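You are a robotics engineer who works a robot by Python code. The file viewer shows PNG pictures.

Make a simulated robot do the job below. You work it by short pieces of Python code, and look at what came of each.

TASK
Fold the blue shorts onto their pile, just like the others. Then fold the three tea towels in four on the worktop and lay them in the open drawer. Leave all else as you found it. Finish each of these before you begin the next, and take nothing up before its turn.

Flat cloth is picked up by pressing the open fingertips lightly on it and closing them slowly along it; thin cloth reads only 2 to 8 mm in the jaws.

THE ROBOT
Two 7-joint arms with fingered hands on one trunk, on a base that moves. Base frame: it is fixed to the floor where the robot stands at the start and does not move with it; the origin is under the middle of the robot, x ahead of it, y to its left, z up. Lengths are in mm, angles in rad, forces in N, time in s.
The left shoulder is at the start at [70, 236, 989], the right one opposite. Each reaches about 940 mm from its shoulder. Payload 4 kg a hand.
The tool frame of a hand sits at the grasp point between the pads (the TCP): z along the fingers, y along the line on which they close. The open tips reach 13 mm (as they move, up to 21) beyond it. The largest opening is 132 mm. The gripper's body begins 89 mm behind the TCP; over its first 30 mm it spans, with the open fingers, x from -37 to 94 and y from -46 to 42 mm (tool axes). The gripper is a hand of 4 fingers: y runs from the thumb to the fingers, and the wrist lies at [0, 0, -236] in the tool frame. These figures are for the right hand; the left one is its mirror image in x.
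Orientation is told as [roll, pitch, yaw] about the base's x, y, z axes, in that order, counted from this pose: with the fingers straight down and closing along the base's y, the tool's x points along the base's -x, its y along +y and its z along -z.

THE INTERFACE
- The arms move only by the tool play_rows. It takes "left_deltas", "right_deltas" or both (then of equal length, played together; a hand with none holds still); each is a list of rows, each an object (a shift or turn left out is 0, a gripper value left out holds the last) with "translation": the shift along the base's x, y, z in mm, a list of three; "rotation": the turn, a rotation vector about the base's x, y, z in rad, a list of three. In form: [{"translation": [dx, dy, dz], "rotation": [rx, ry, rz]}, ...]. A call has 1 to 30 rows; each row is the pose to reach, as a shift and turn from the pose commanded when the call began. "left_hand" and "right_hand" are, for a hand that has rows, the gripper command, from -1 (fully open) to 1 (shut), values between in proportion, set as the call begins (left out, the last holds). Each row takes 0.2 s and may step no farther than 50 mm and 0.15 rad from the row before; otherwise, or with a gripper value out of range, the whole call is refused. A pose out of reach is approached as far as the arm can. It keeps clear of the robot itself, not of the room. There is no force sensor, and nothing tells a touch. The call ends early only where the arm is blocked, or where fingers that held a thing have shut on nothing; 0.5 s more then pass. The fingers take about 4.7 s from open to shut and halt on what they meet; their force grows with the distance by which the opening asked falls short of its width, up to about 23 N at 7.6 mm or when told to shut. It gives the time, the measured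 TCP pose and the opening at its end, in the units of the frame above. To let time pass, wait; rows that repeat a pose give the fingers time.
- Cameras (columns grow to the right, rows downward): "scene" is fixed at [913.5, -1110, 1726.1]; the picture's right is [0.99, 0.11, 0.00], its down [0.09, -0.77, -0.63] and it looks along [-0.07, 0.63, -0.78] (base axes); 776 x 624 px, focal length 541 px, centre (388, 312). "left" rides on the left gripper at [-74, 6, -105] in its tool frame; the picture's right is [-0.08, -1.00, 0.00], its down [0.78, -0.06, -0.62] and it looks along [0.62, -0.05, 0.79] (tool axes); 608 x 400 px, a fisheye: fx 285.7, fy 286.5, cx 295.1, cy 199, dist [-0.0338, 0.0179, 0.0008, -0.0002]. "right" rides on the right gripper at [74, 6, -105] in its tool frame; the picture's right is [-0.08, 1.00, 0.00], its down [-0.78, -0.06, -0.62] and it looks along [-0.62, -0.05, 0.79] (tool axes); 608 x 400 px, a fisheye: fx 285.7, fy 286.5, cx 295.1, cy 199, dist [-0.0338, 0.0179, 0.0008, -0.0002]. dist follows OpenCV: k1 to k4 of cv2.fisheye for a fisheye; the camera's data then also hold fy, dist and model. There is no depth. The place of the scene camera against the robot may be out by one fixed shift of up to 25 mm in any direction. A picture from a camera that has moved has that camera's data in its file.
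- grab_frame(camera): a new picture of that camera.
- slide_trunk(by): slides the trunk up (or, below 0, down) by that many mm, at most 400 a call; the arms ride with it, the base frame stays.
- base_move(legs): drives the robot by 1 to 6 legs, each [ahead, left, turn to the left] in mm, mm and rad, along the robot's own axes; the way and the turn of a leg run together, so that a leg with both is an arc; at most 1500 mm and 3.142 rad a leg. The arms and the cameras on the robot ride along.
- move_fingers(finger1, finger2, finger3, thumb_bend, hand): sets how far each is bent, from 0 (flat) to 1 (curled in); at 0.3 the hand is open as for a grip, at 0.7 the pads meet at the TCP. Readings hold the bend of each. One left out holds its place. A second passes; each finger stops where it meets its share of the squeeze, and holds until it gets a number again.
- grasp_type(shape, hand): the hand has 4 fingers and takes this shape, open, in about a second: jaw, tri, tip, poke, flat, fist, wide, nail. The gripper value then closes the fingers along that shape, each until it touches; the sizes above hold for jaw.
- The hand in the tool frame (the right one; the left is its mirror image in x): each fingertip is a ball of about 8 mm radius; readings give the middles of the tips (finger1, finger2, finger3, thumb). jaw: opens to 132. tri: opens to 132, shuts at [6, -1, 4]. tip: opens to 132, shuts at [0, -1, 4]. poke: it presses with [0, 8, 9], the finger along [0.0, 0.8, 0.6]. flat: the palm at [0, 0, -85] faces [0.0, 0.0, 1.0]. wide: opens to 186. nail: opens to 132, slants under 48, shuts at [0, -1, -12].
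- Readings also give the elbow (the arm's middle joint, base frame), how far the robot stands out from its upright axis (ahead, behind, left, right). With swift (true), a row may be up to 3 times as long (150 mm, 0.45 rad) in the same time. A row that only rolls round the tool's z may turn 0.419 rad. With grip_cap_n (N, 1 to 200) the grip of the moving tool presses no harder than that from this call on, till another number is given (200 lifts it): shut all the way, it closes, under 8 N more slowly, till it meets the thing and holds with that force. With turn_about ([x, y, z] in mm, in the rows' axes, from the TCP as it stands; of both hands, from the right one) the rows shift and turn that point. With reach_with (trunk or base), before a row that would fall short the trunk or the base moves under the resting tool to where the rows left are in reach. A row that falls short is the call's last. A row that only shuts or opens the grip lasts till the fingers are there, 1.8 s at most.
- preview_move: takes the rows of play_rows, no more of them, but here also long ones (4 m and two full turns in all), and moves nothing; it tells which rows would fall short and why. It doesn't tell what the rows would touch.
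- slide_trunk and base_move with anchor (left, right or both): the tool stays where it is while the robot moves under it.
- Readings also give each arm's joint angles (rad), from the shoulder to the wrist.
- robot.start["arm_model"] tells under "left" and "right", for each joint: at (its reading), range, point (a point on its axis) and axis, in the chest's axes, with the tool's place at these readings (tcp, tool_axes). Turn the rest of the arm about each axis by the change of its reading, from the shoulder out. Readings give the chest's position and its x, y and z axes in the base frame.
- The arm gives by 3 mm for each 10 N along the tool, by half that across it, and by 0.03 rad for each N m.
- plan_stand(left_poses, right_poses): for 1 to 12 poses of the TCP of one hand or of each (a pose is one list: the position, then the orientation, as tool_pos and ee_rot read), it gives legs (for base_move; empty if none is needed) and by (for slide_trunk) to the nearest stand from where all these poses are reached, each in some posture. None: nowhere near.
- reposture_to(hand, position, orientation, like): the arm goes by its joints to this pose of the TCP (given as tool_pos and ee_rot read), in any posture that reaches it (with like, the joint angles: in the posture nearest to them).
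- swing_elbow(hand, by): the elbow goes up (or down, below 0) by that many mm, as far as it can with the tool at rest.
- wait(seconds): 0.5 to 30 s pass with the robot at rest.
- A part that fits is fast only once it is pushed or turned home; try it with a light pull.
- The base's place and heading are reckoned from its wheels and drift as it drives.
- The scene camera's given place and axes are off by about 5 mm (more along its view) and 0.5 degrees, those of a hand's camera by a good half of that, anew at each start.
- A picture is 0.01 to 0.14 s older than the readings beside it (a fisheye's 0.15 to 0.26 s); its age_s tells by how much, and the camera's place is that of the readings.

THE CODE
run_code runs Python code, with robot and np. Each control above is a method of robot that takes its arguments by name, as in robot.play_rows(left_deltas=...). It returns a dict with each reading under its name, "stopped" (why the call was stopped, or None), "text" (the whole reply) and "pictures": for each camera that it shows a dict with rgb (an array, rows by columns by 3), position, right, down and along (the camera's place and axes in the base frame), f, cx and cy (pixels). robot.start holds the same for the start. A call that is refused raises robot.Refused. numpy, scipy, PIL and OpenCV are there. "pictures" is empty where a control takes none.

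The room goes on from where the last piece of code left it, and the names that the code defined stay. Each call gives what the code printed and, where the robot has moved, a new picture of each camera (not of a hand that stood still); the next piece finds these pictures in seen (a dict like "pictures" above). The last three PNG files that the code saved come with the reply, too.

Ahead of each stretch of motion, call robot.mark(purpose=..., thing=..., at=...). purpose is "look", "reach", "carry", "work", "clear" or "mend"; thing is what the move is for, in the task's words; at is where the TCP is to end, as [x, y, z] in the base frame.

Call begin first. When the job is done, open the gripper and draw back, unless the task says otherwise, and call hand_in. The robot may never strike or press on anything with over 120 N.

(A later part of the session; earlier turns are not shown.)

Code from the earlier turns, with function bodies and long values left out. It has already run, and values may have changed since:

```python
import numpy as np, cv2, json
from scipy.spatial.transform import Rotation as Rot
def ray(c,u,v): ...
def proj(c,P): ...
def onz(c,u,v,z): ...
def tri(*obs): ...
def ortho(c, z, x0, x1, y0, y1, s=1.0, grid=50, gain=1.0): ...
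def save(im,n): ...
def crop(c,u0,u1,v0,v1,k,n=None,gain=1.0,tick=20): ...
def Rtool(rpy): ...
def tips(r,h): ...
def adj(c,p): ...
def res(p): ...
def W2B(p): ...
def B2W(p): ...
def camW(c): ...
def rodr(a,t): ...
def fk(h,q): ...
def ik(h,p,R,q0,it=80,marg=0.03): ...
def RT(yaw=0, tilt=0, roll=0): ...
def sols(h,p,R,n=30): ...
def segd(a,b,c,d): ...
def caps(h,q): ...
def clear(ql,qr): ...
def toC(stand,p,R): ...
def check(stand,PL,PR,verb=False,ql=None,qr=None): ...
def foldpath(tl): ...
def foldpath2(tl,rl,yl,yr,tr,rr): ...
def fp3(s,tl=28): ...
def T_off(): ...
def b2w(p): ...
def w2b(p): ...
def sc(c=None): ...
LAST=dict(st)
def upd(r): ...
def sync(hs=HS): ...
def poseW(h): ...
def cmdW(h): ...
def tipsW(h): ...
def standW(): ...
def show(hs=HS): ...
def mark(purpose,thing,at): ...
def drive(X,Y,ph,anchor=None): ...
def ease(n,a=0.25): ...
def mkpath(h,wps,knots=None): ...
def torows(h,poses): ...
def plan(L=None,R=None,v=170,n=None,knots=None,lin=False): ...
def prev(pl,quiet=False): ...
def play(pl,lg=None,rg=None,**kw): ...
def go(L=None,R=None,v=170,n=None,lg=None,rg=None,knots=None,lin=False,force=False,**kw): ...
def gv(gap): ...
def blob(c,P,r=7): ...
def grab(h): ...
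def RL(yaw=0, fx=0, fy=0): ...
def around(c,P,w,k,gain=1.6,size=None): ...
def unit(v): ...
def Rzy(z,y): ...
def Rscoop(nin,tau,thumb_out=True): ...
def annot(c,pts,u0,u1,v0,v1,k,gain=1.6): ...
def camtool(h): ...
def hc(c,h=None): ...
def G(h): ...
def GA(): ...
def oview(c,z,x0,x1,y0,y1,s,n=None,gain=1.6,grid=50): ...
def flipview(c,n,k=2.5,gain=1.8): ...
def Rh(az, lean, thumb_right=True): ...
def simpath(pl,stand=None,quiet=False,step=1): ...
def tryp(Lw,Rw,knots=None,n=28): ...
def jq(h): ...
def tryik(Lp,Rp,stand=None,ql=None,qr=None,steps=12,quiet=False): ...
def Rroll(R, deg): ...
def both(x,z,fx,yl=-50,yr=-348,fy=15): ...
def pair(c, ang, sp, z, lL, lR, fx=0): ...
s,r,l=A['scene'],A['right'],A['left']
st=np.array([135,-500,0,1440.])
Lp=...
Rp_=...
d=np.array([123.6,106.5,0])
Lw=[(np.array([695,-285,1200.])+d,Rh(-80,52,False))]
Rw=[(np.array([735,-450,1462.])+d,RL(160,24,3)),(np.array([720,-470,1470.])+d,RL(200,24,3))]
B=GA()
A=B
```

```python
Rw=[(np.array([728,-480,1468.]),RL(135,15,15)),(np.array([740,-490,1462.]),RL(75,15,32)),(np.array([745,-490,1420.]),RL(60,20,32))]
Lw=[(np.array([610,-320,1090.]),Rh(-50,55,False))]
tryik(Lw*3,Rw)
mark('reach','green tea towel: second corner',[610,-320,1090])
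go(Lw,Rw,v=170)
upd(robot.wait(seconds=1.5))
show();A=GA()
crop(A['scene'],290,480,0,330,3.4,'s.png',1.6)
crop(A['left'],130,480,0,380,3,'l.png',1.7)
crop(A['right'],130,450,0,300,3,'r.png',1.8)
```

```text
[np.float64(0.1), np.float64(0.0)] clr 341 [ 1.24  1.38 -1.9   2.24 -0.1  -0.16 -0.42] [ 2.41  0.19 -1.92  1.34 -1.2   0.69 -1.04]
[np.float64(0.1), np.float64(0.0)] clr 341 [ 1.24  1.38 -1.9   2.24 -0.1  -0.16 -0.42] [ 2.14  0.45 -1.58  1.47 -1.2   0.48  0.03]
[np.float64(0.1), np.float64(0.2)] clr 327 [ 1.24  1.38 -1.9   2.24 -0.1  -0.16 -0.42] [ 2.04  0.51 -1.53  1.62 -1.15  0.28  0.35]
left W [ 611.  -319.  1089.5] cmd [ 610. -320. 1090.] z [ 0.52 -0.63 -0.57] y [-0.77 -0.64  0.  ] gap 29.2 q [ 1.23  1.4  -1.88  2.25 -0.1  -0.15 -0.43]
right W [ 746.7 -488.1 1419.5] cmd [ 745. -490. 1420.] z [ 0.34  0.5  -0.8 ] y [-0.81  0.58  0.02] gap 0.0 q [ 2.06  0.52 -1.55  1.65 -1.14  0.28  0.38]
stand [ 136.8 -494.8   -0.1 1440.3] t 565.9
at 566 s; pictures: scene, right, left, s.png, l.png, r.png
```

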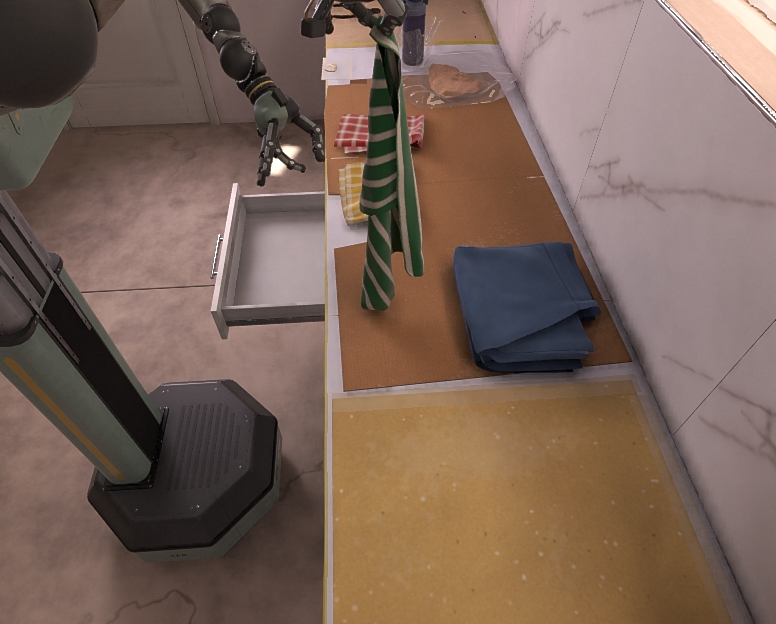

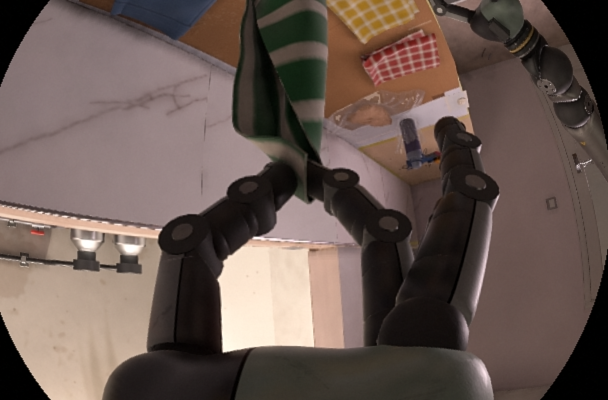

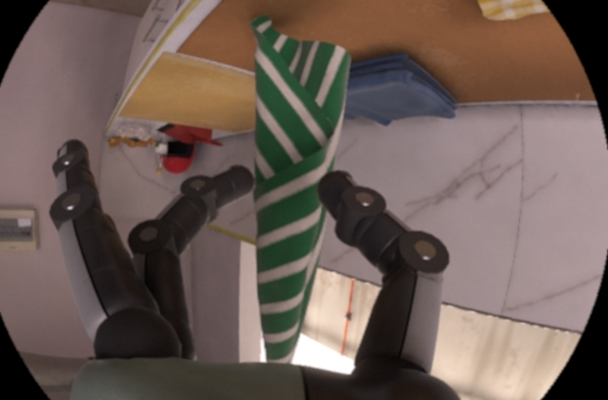

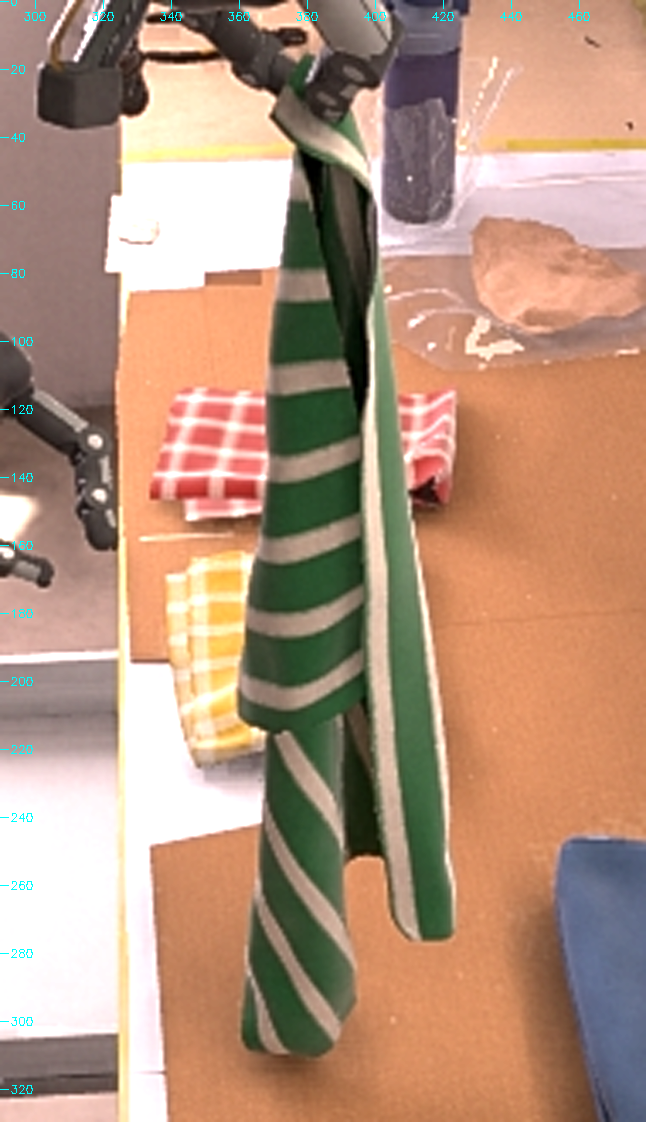

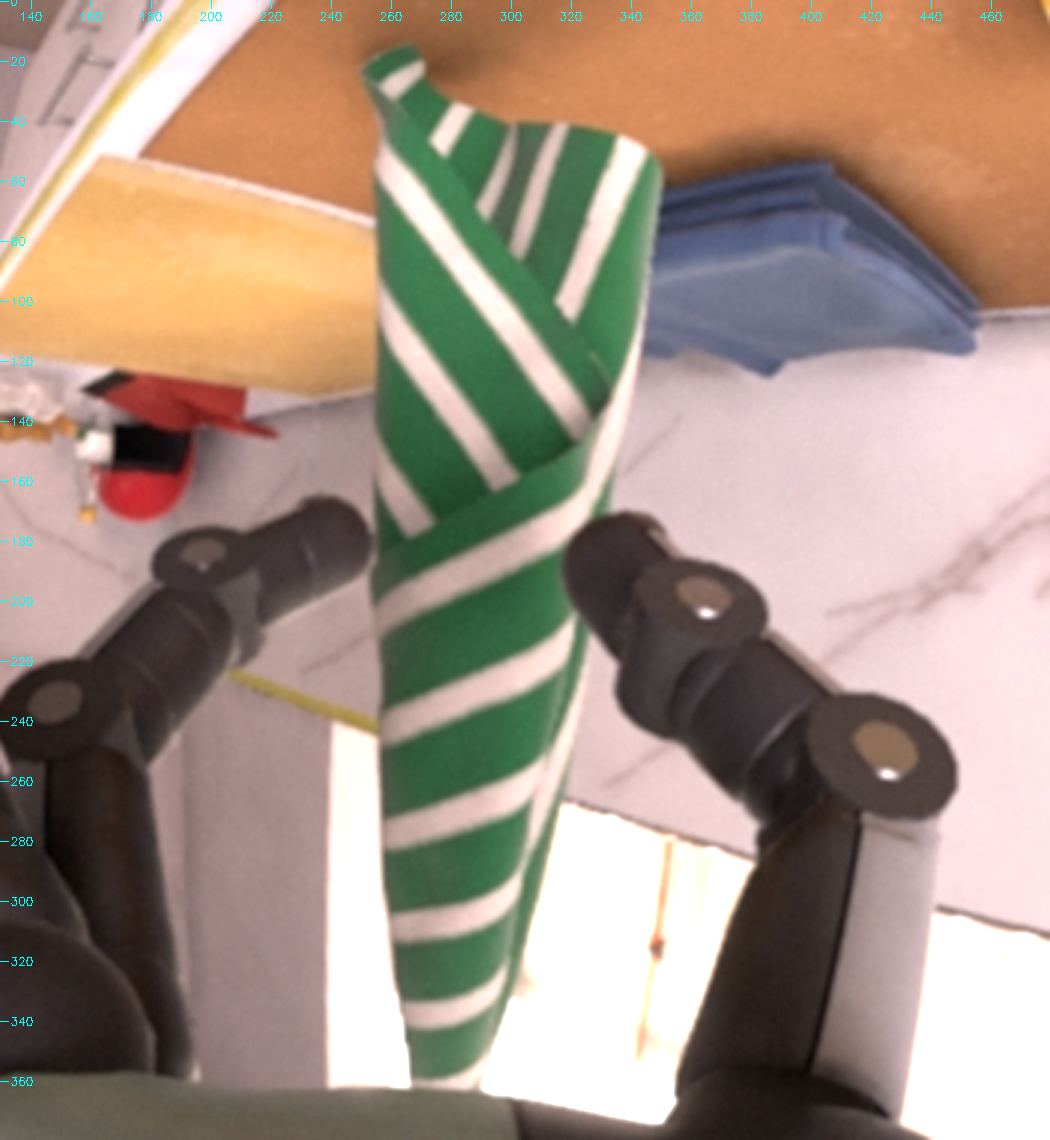

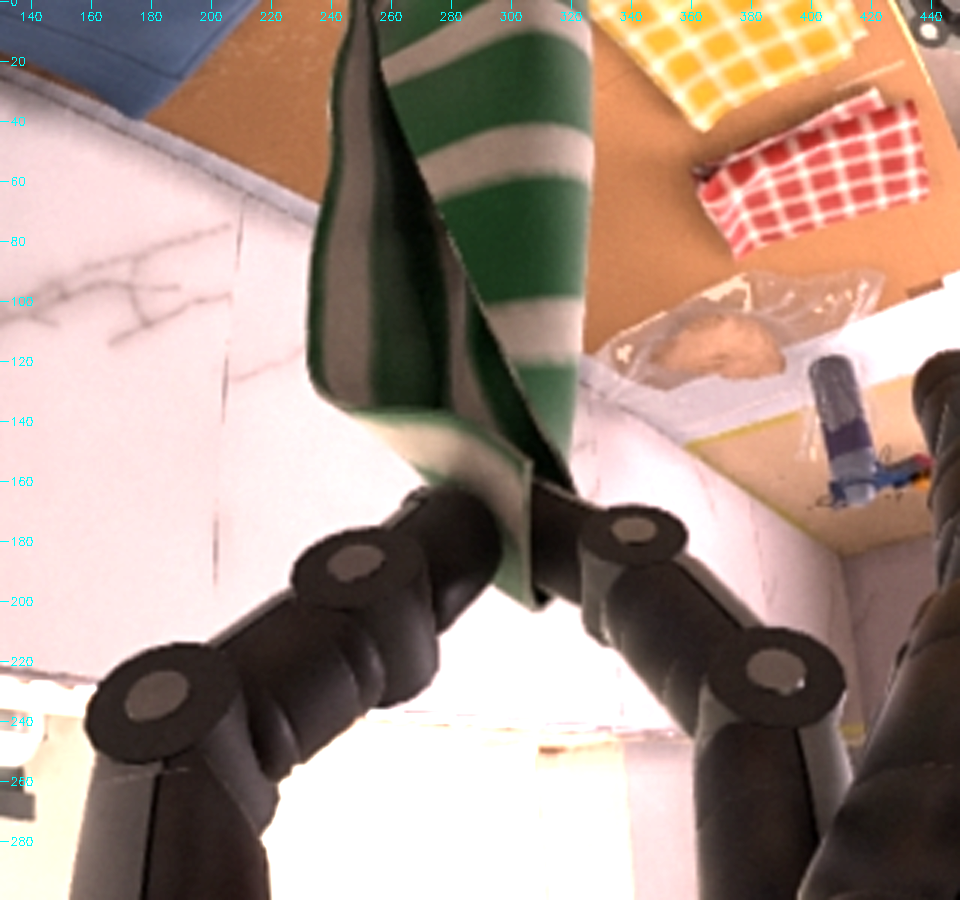

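```python
Rw=[(np.array([745,-495,1440.]),RL(0,18,34)),(np.array([740,-505,1440.]),RL(-45,16,36)),(np.array([735,-515,1435.]),RL(-90,14,38))]
Lw=[(np.array([620,-340,1020.]),Rh(-50,58,False))]
tryik(Lw*3,Rw)
mark('reach','green tea towel: second corner',[620,-340,1020])
go(Lw,Rw,v=200)
upd(robot.wait(seconds=1.5))
show();A=GA()
crop(A['scene'],290,480,0,330,3.4,'s.png',1.6)
crop(A['left'],130,480,0,380,3,'l.png',1.7)
crop(A['right'],130,450,60,400,3,'r.png',1.8)
```

```text
[np.float64(0.3), np.float64(0.1)] clr 341 [ 1.08  1.21 -1.96  2.06  0.15 -0.13 -0.53] [ 1.97  0.51 -1.39  1.55 -1.27  0.3   1.33]
[np.float64(0.3), np.float64(0.0)] clr 341 [ 1.08  1.21 -1.96  2.06  0.15 -0.13 -0.53] [ 1.89  0.53 -1.27  1.54 -1.34  0.29  2.06]
[np.float64(0.3), np.float64(0.0)] clr 341 [ 1.08  1.21 -1.96  2.06  0.15 -0.13 -0.53] [ 1.81  0.55 -1.16  1.54 -1.4   0.28  2.8 ]
left W [ 620.6 -339.1 1019.3] cmd [ 620. -340. 1020.] z [ 0.54 -0.65 -0.53] y [-0.77 -0.64 -0.  ] gap 29.2 q [ 1.08  1.22 -1.97  2.07  0.16 -0.12 -0.55]
right W [ 736.8 -513.  1434.5] cmd [ 735. -515. 1435.] z [ 0.24  0.6  -0.76] y [ 0.97 -0.15  0.19] gap 0.0 q [ 1.92  0.6  -1.34  1.6  -1.26  0.36  2.87]
stand [ 136.8 -494.8   -0.1 1441.3] t 573.4
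at 575 s; pictures: scene, right, left, s.png, l.png, r.png
```

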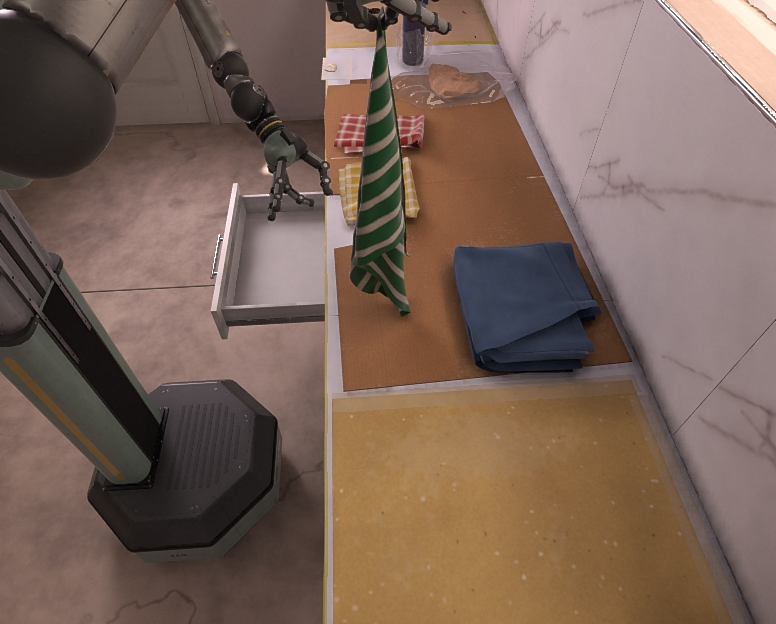

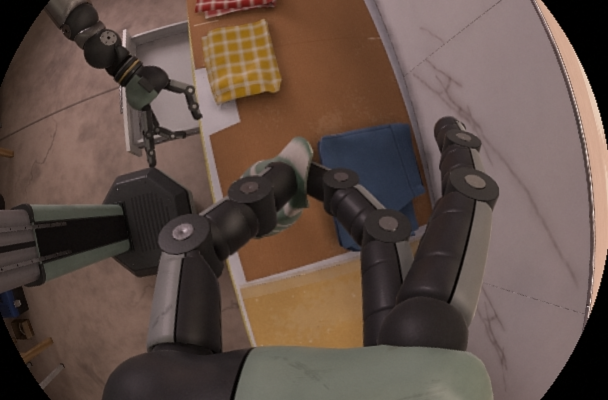

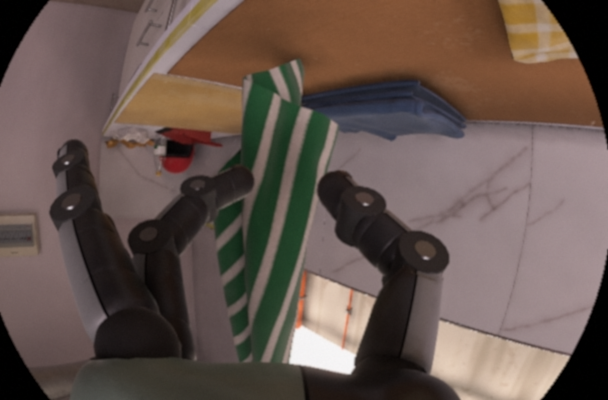

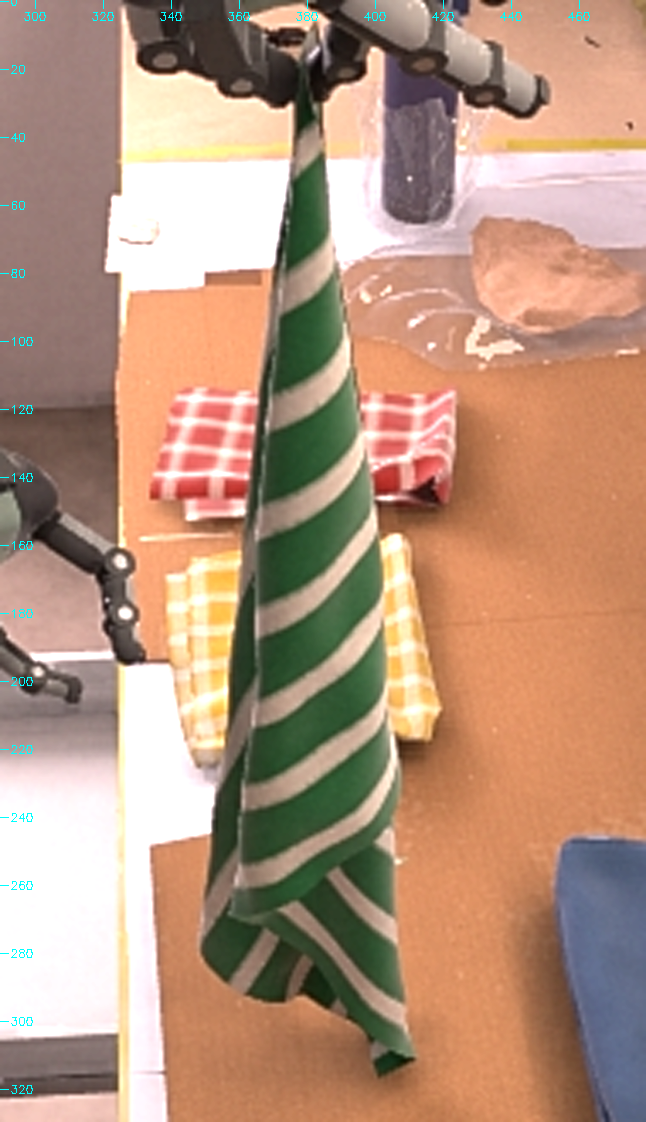

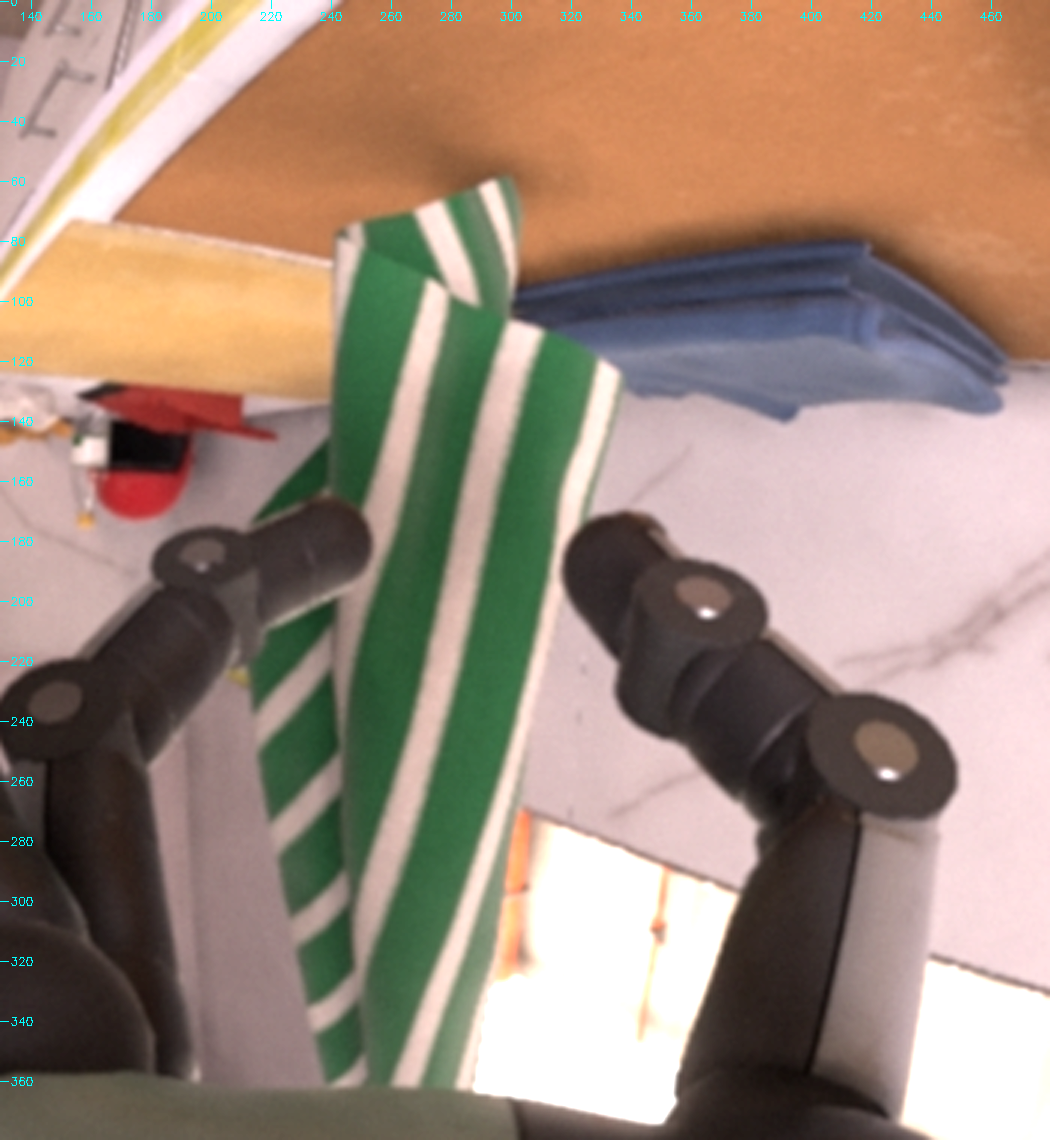

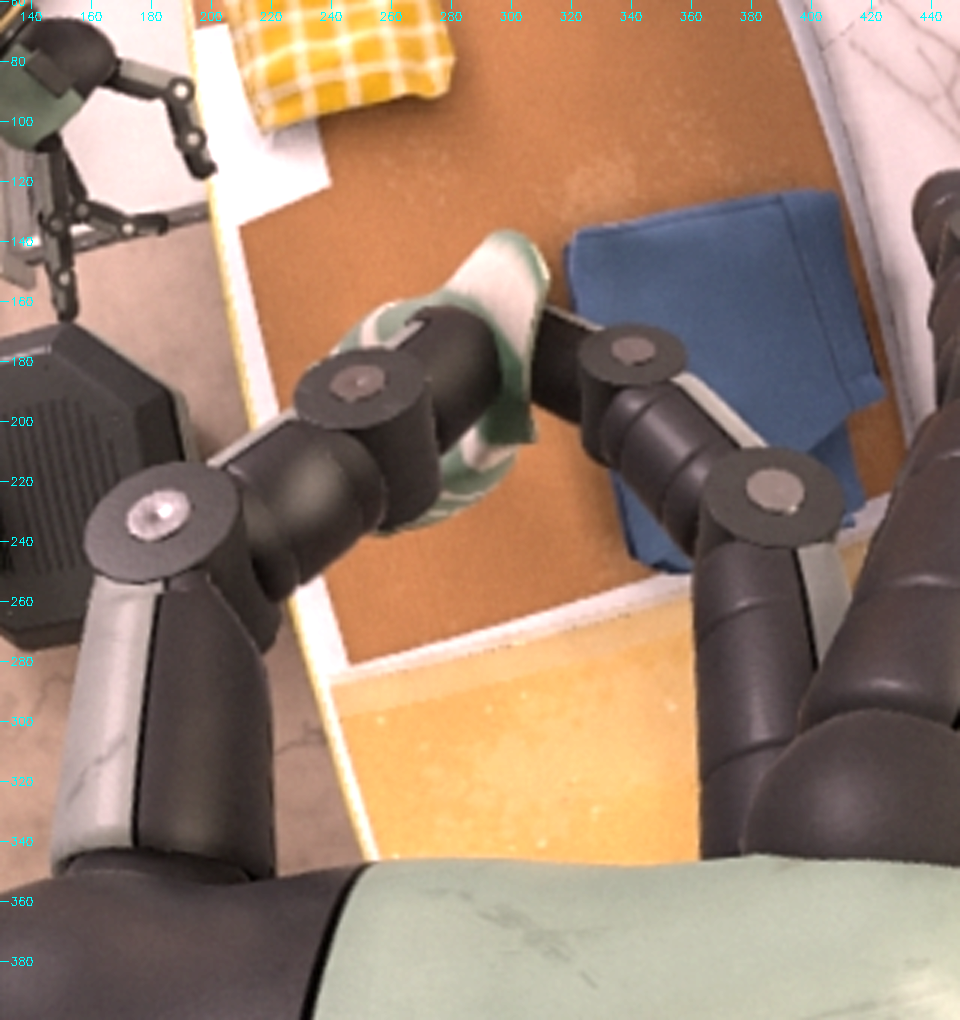

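```python
Rn=Rot.from_euler('z',72,degrees=True).as_matrix()@cmdW('right')[1]
Rw=[(np.array([690,-530,1445.]),Rn)]
Lw=[(np.array([690,-335,1030.]),Rh(-92,58,False))]
tryik(Lw,Rw)
go(Lw,Rw,v=150)
upd(robot.wait(seconds=1.5))
show();A=GA()
crop(A['scene'],290,480,0,330,3.4,'s.png',1.6)
crop(A['left'],130,480,0,380,3,'l.png',1.7)
crop(A['right'],130,450,60,400,3,'r.png',1.8)
```

```text
[np.float64(0.0), np.float64(0.1)] clr 341 [ 1.36  0.86 -2.    1.37 -0.33  0.82 -0.79] [ 2.3   0.02 -2.54  0.94 -0.81  1.84  1.63]
left W [ 690.9 -333.7 1029.6] cmd [ 690. -335. 1030.] z [-0.03 -0.85 -0.53] y [-1.    0.03  0.  ] gap 29.2 q [ 1.37  0.88 -2.01  1.41 -0.31  0.81 -0.78]
right W [ 691.6 -528.  1444.4] cmd [ 690. -530. 1445.] z [-0.5   0.41 -0.76] y [0.44 0.88 0.19] gap 0.0 q [ 2.32  0.08 -2.47  1.01 -0.73  1.77  1.76]
stand [ 136.8 -494.8   -0.1 1441. ] t 580.3
at 581 s; pictures: scene, right, left, s.png, l.png, r.png
```

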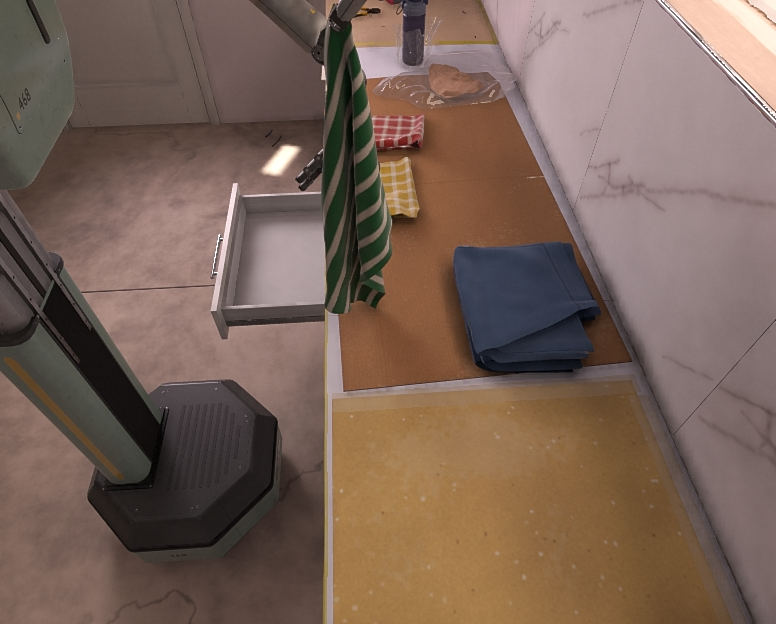

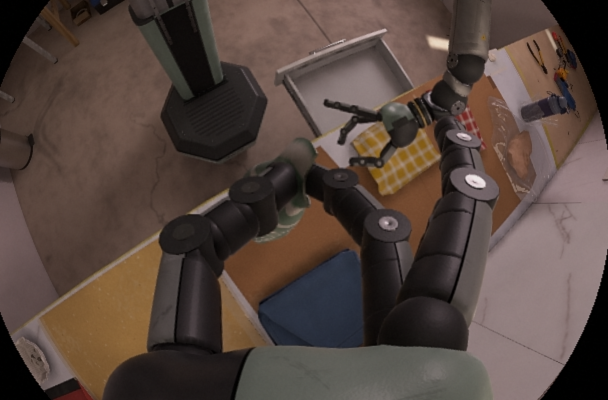

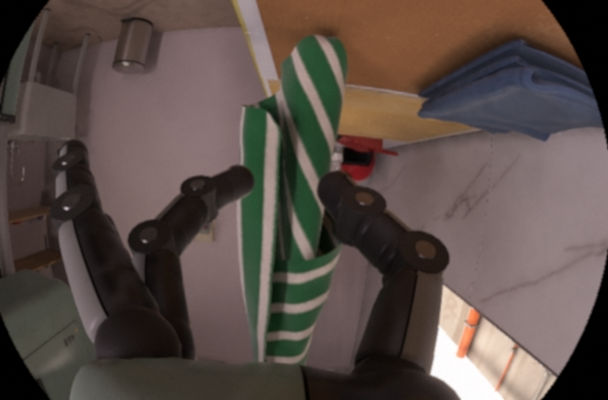

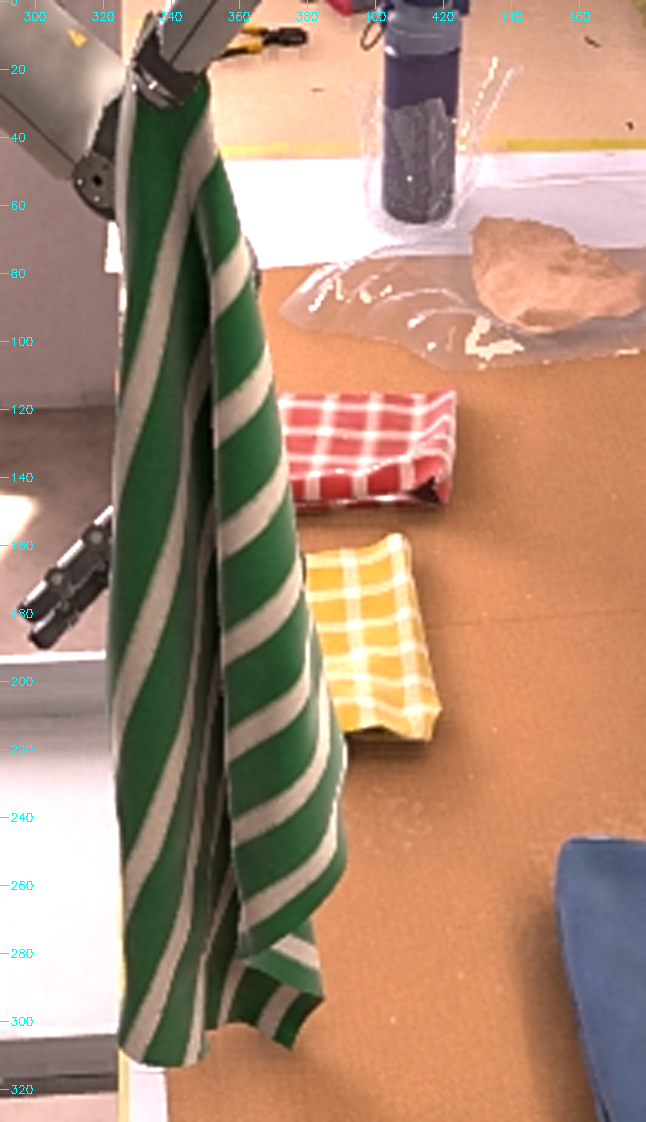

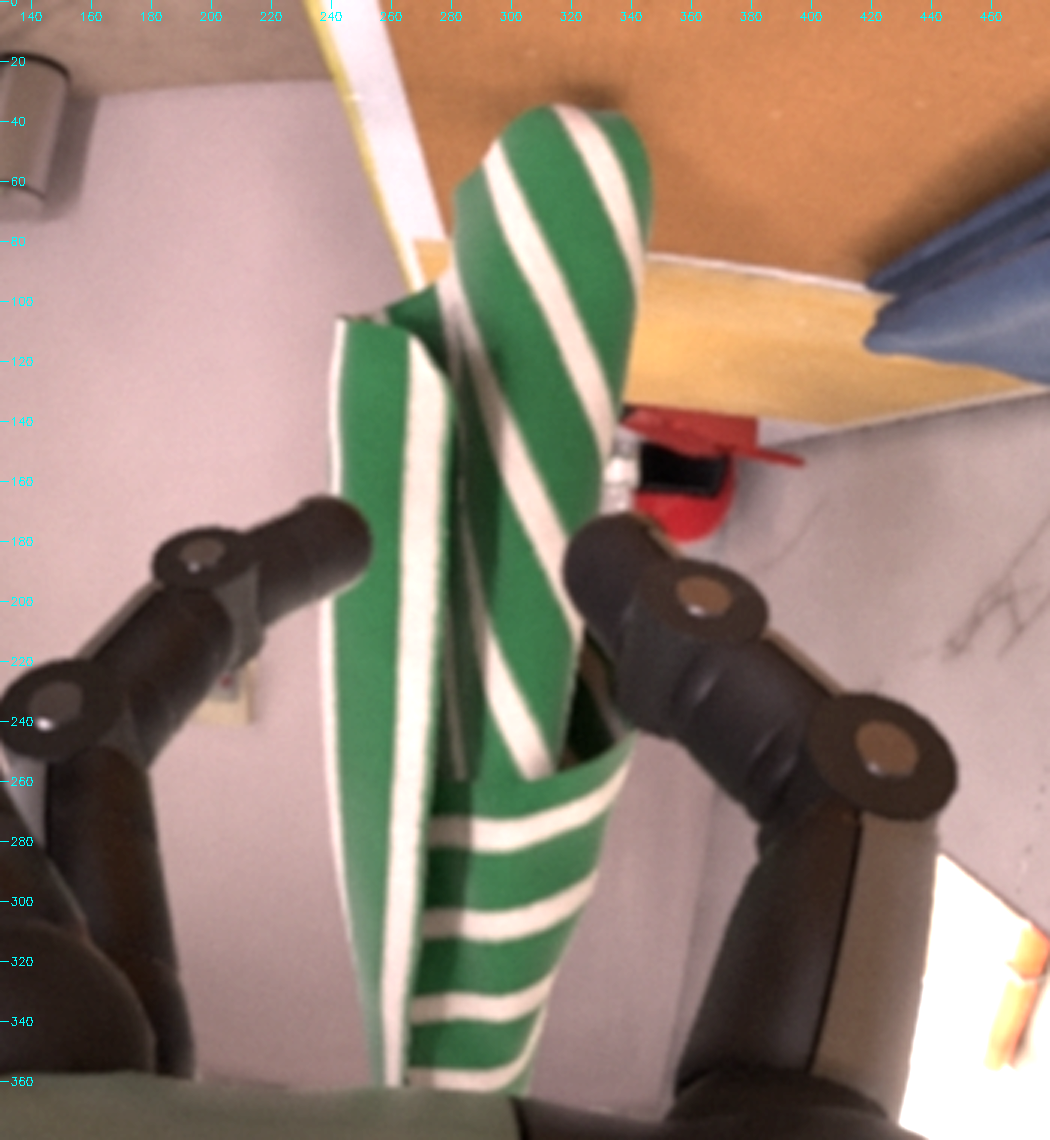

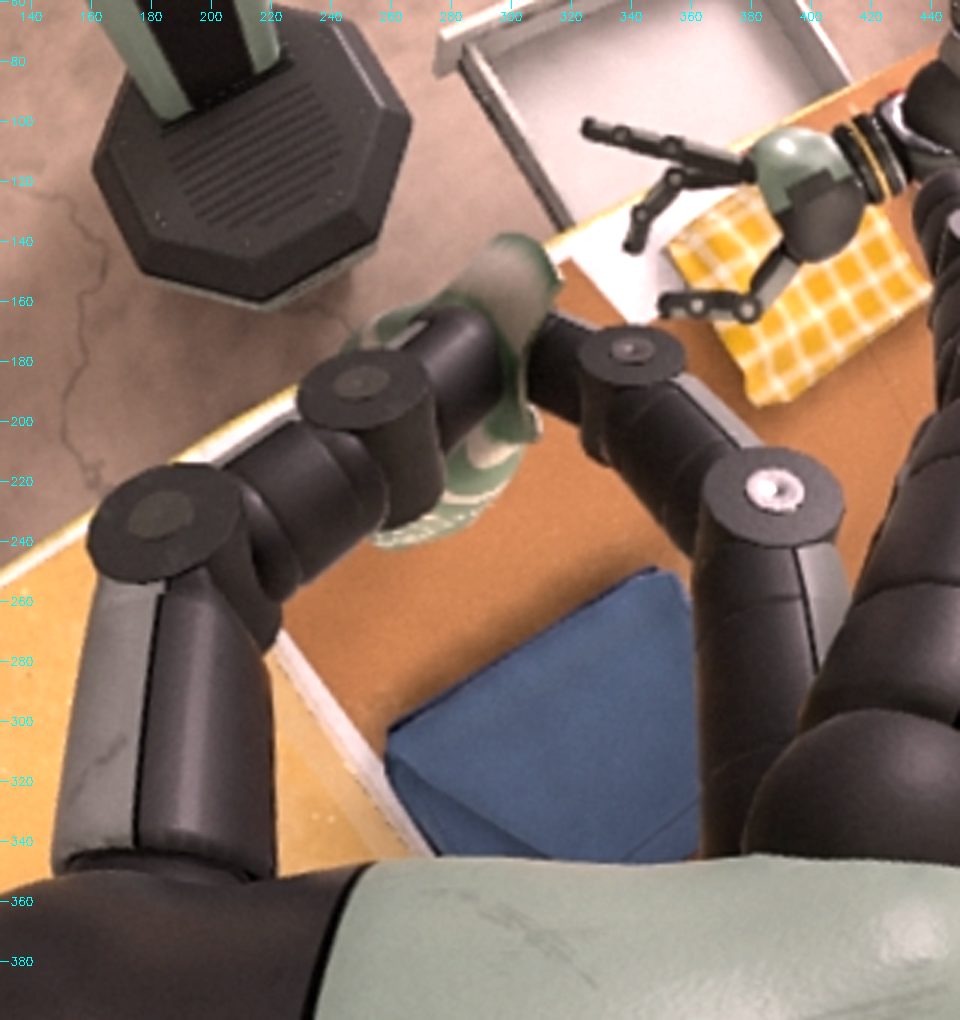

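```python
l=A['left'];crop(l,225,320,70,200,8,'l.png',1.7,tick=10)
pin0=poseW('right')[0]
for uv in[(279,128),(265,108),(243,105)]:
    o,d=ray(l,*uv);print(uv,o.round(),[((o+d*t).round().tolist(),round(np.linalg.norm(o+d*t-pin0))) for t in(220,250,280,310)])
print(tri((A['scene'],375,308),(l,318,35)))
```

```text
(279, 128) [ 696. -202. 1019.] [([683.0, -420.0, 990.0], 468), ([681.0, -450.0, 986.0], 466), ([680.0, -479.0, 982.0], 466), ([678.0, -509.0, 977.0], 468)]
(265, 108) [ 696. -202. 1019.] [([671.0, -417.0, 975.0], 483), ([668.0, -446.0, 969.0], 483), ([665.0, -475.0, 963.0], 485), ([662.0, -504.0, 957.0], 489)]
(243, 105) [ 696. -202. 1019.] [([655.0, -414.0, 974.0], 486), ([649.0, -443.0, 968.0], 486), ([644.0, -471.0, 961.0], 489), ([638.0, -500.0, 955.0], 493)]
(array([ 721.6, -514.2,  859.7]), [7.3, 7.3])
at 581 s; pictures: l.png
```

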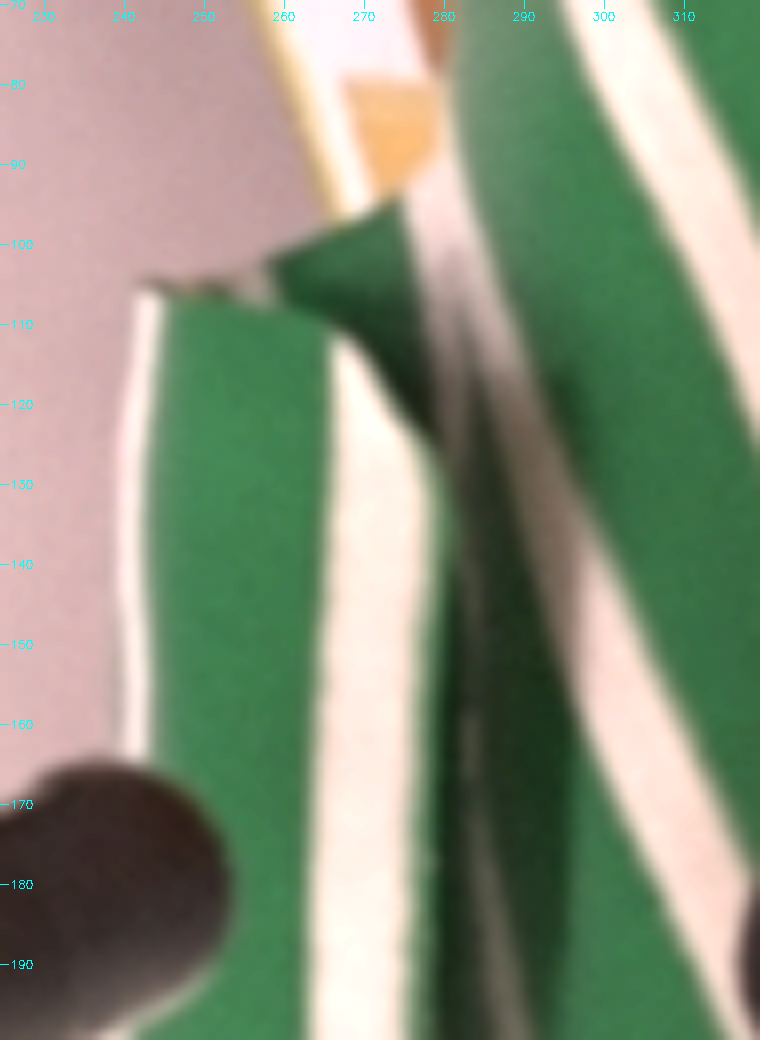

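```python
Rn2=Rot.from_euler('z',35,degrees=True).as_matrix()@cmdW('right')[1]
Rw=[(np.array([615,-545,1450.]),Rn2)]
Lw=[(np.array([668,-405,1020.]),Rh(-115,56,False))]
tryik(Lw,Rw)
print(tryp(Lw+[(np.array([620,-510,1005.]),Rh(-135,56,False))],Rw*2,knots=[.5,1]))
go(Lw,Rw,v=100)
upd(robot.wait(seconds=1.5))
show();A=GA()
crop(A['scene'],250,440,0,330,3.4,'s.png',1.6)
crop(A['left'],150,430,0,330,3.4,'l.png',1.7)
crop(A['right'],130,450,60,400,3,'r.png',1.8)
```

```text
[np.float64(0.0), np.float64(0.0)] clr 324 [ 1.45  0.53 -2.17  1.17 -0.43  1.05 -0.98] [ 2.4   0.07 -2.54  1.2   0.11  1.92  2.04]
n 28 every row is in reach
True
left W [ 669.9 -404.3 1019.4] cmd [ 668. -405. 1020.] z [-0.35 -0.75 -0.56] y [-0.91  0.42  0.  ] gap 29.2 q [ 1.46  0.55 -2.18  1.21 -0.41  1.03 -0.96]
right W [ 616.4 -543.7 1449.4] cmd [ 615. -545. 1450.] z [-0.64  0.05 -0.77] y [-0.14  0.97  0.19] gap 0.0 q [ 2.45  0.04 -2.56  1.24 -0.04  1.9   1.88]
stand [ 136.8 -494.8   -0.1 1441.2] t 585.4
at 587 s; pictures: scene, right, left, s.png, l.png, r.png
```

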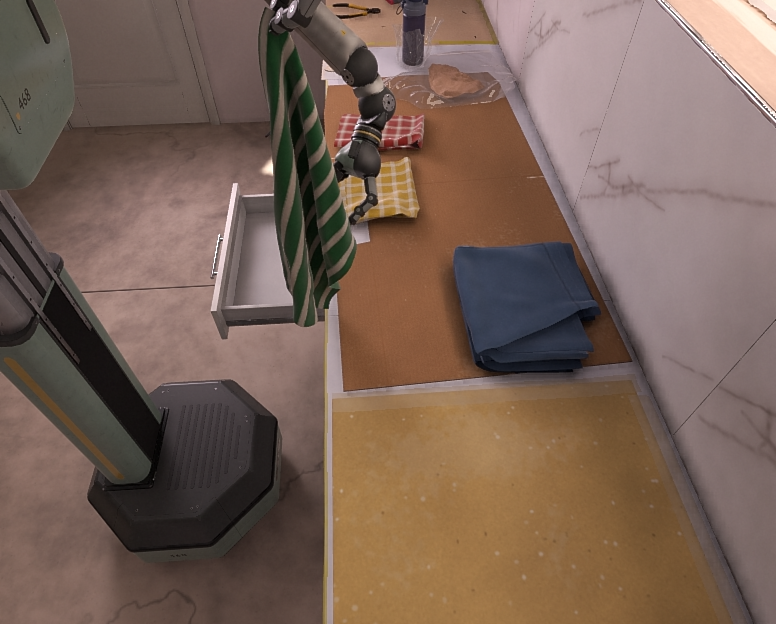

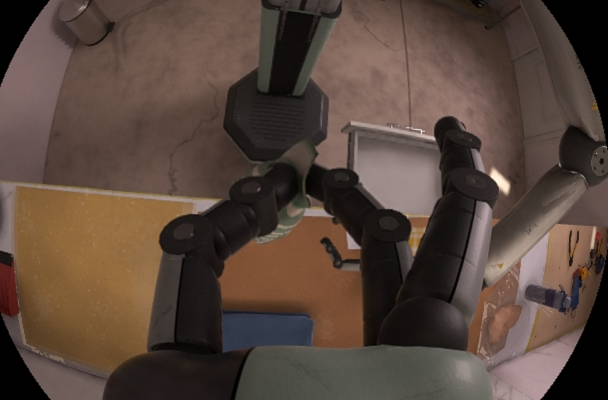

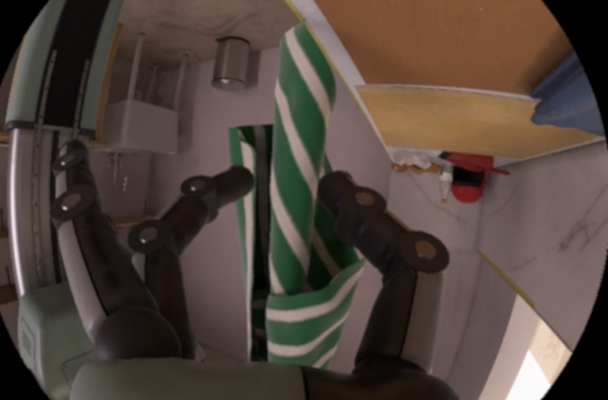

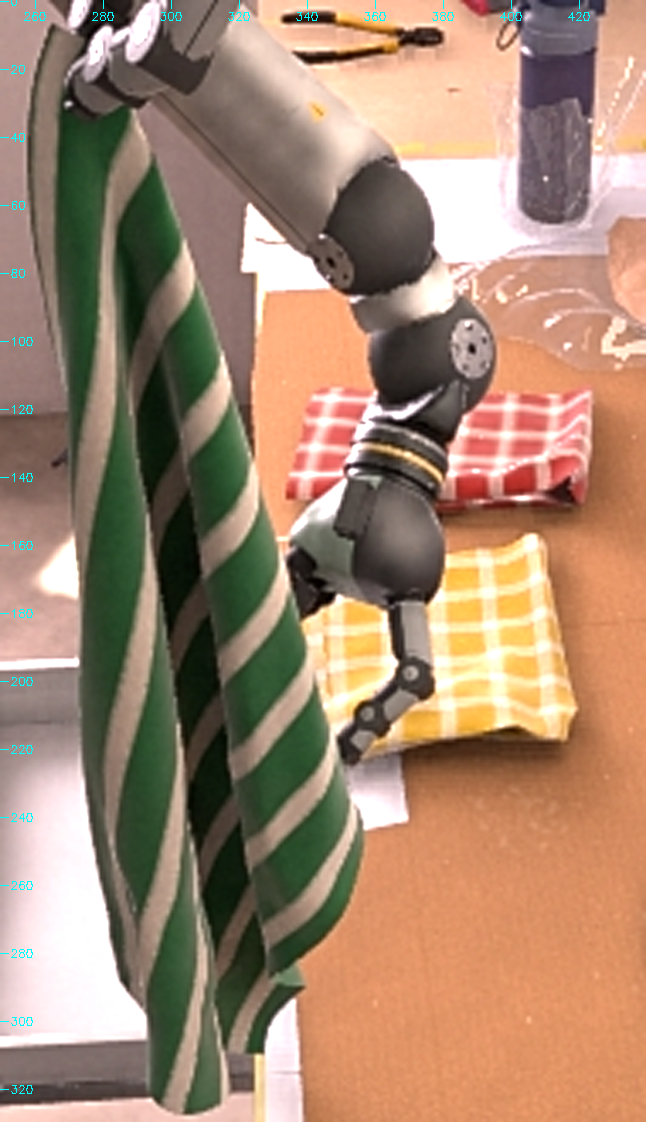

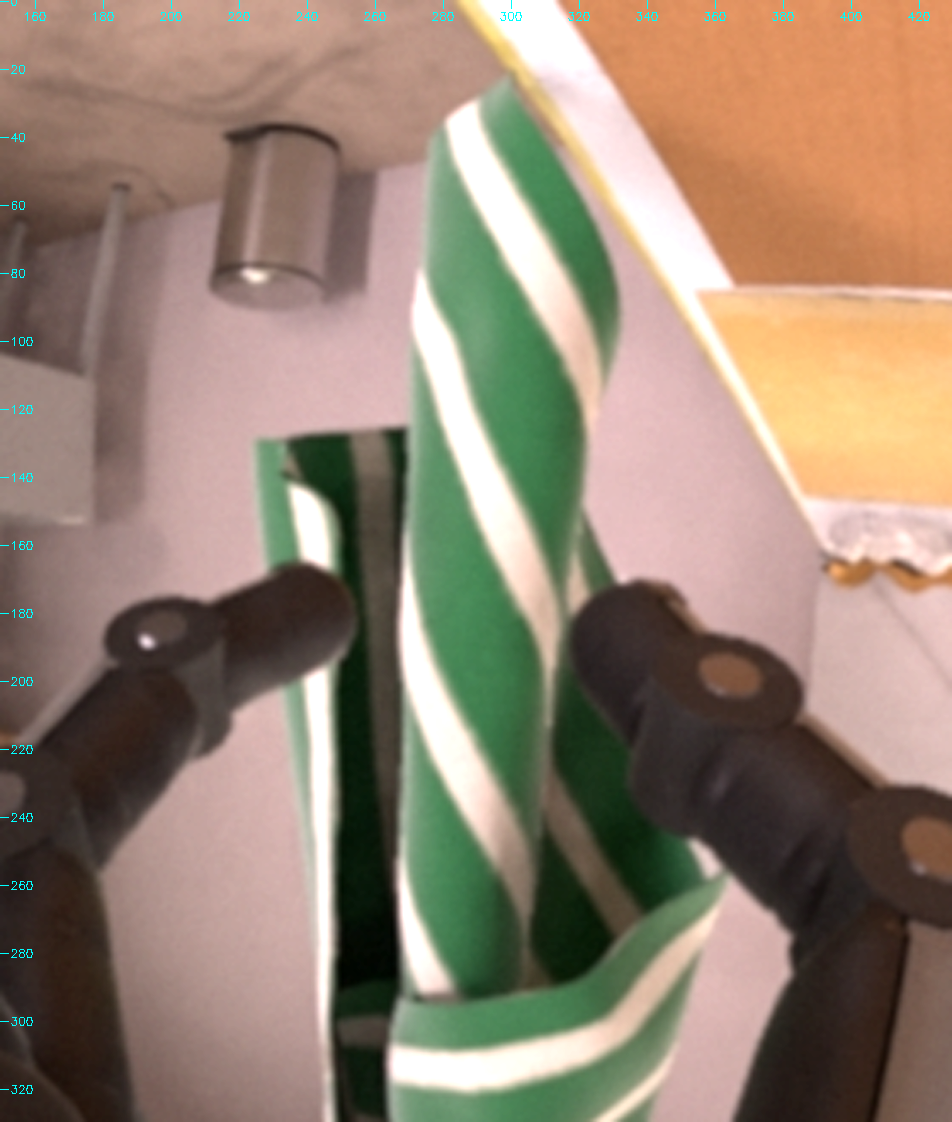

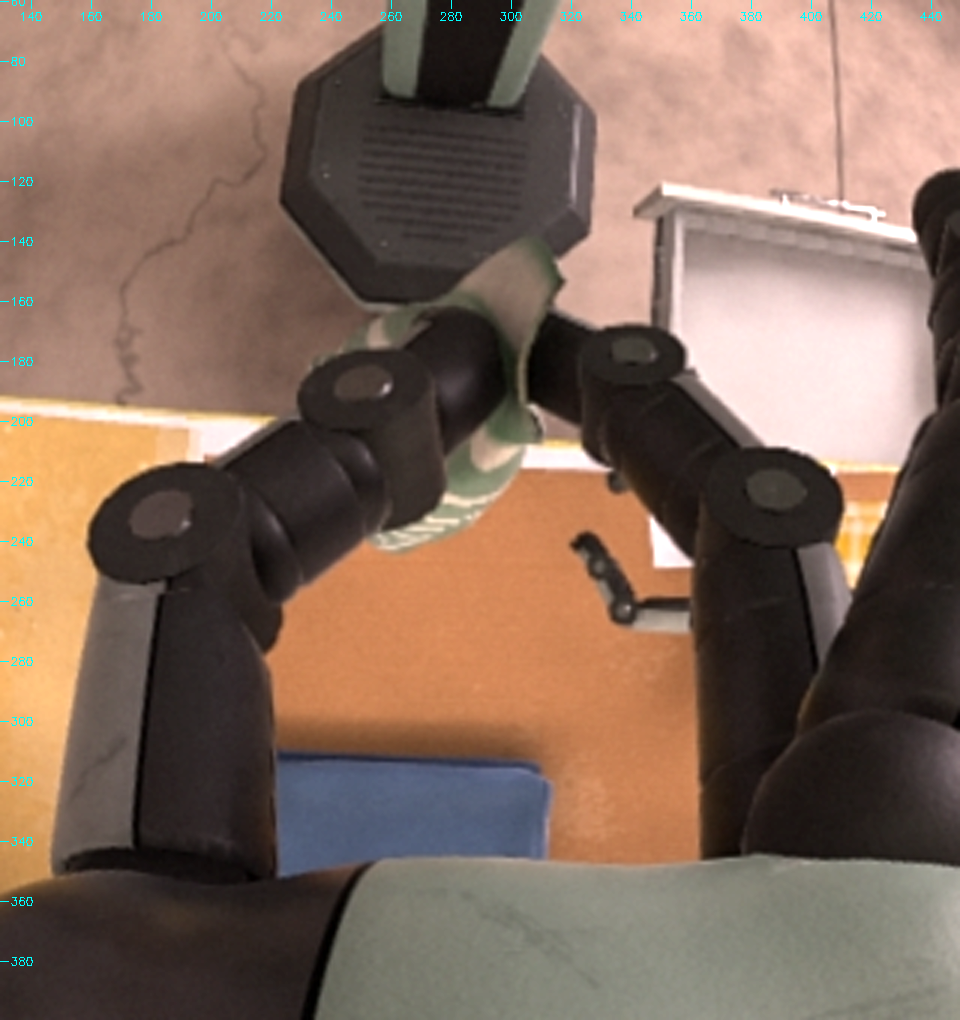

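```python
def xf(c,p0,p1,deg):
    Rz=Rot.from_euler('z',deg,degrees=True).as_matrix();d=dict(c)
    d['position']=p1+Rz@(c['position']-p0)
    for k in('right','down','along'): d[k]=Rz@c[k]
    return d
pin1=poseW('right')[0];l2=A['left'];lx=xf(l,pin0,pin1,35)
crop(l2,210,290,115,215,10,'l.png',1.9,tick=10)
for nm,a,b in[('corner',(279.5,128),(248.5,151)),('stripe1 inner',(266,110),(234,140)),('tip',(318,35),(299,21)),('st2',(244,105),(226,129))]:
    print(nm,tri((lx,*a),(l2,*b)))
print(tri((l2,248.5,151),(A['scene'],285,288)),tri((l2,299,21),(A['scene'],326,309)),tri((l2,299,21),(A['scene'],339,290)))
```

```text
corner (array([ 581. , -513.7,  988.3]), [2.3, 2.3])
stripe1 inner (array([ 563.5, -512.5,  975.3]), [4.7, 4.7])
tip (array([ 624.7, -514. ,  863.1]), [4.1, 4.1])
st2 (array([ 545.1, -523.4,  966.5]), [0.1, 0.1])
(array([ 559.2, -554.2,  984.9]), [3.4, 3.4]) (array([ 626.1, -509.8,  861. ]), [0.4, 0.4]) (array([ 648.7, -475.5,  883.6]), [7.5, 7.5])
at 587 s; pictures: l.png
```

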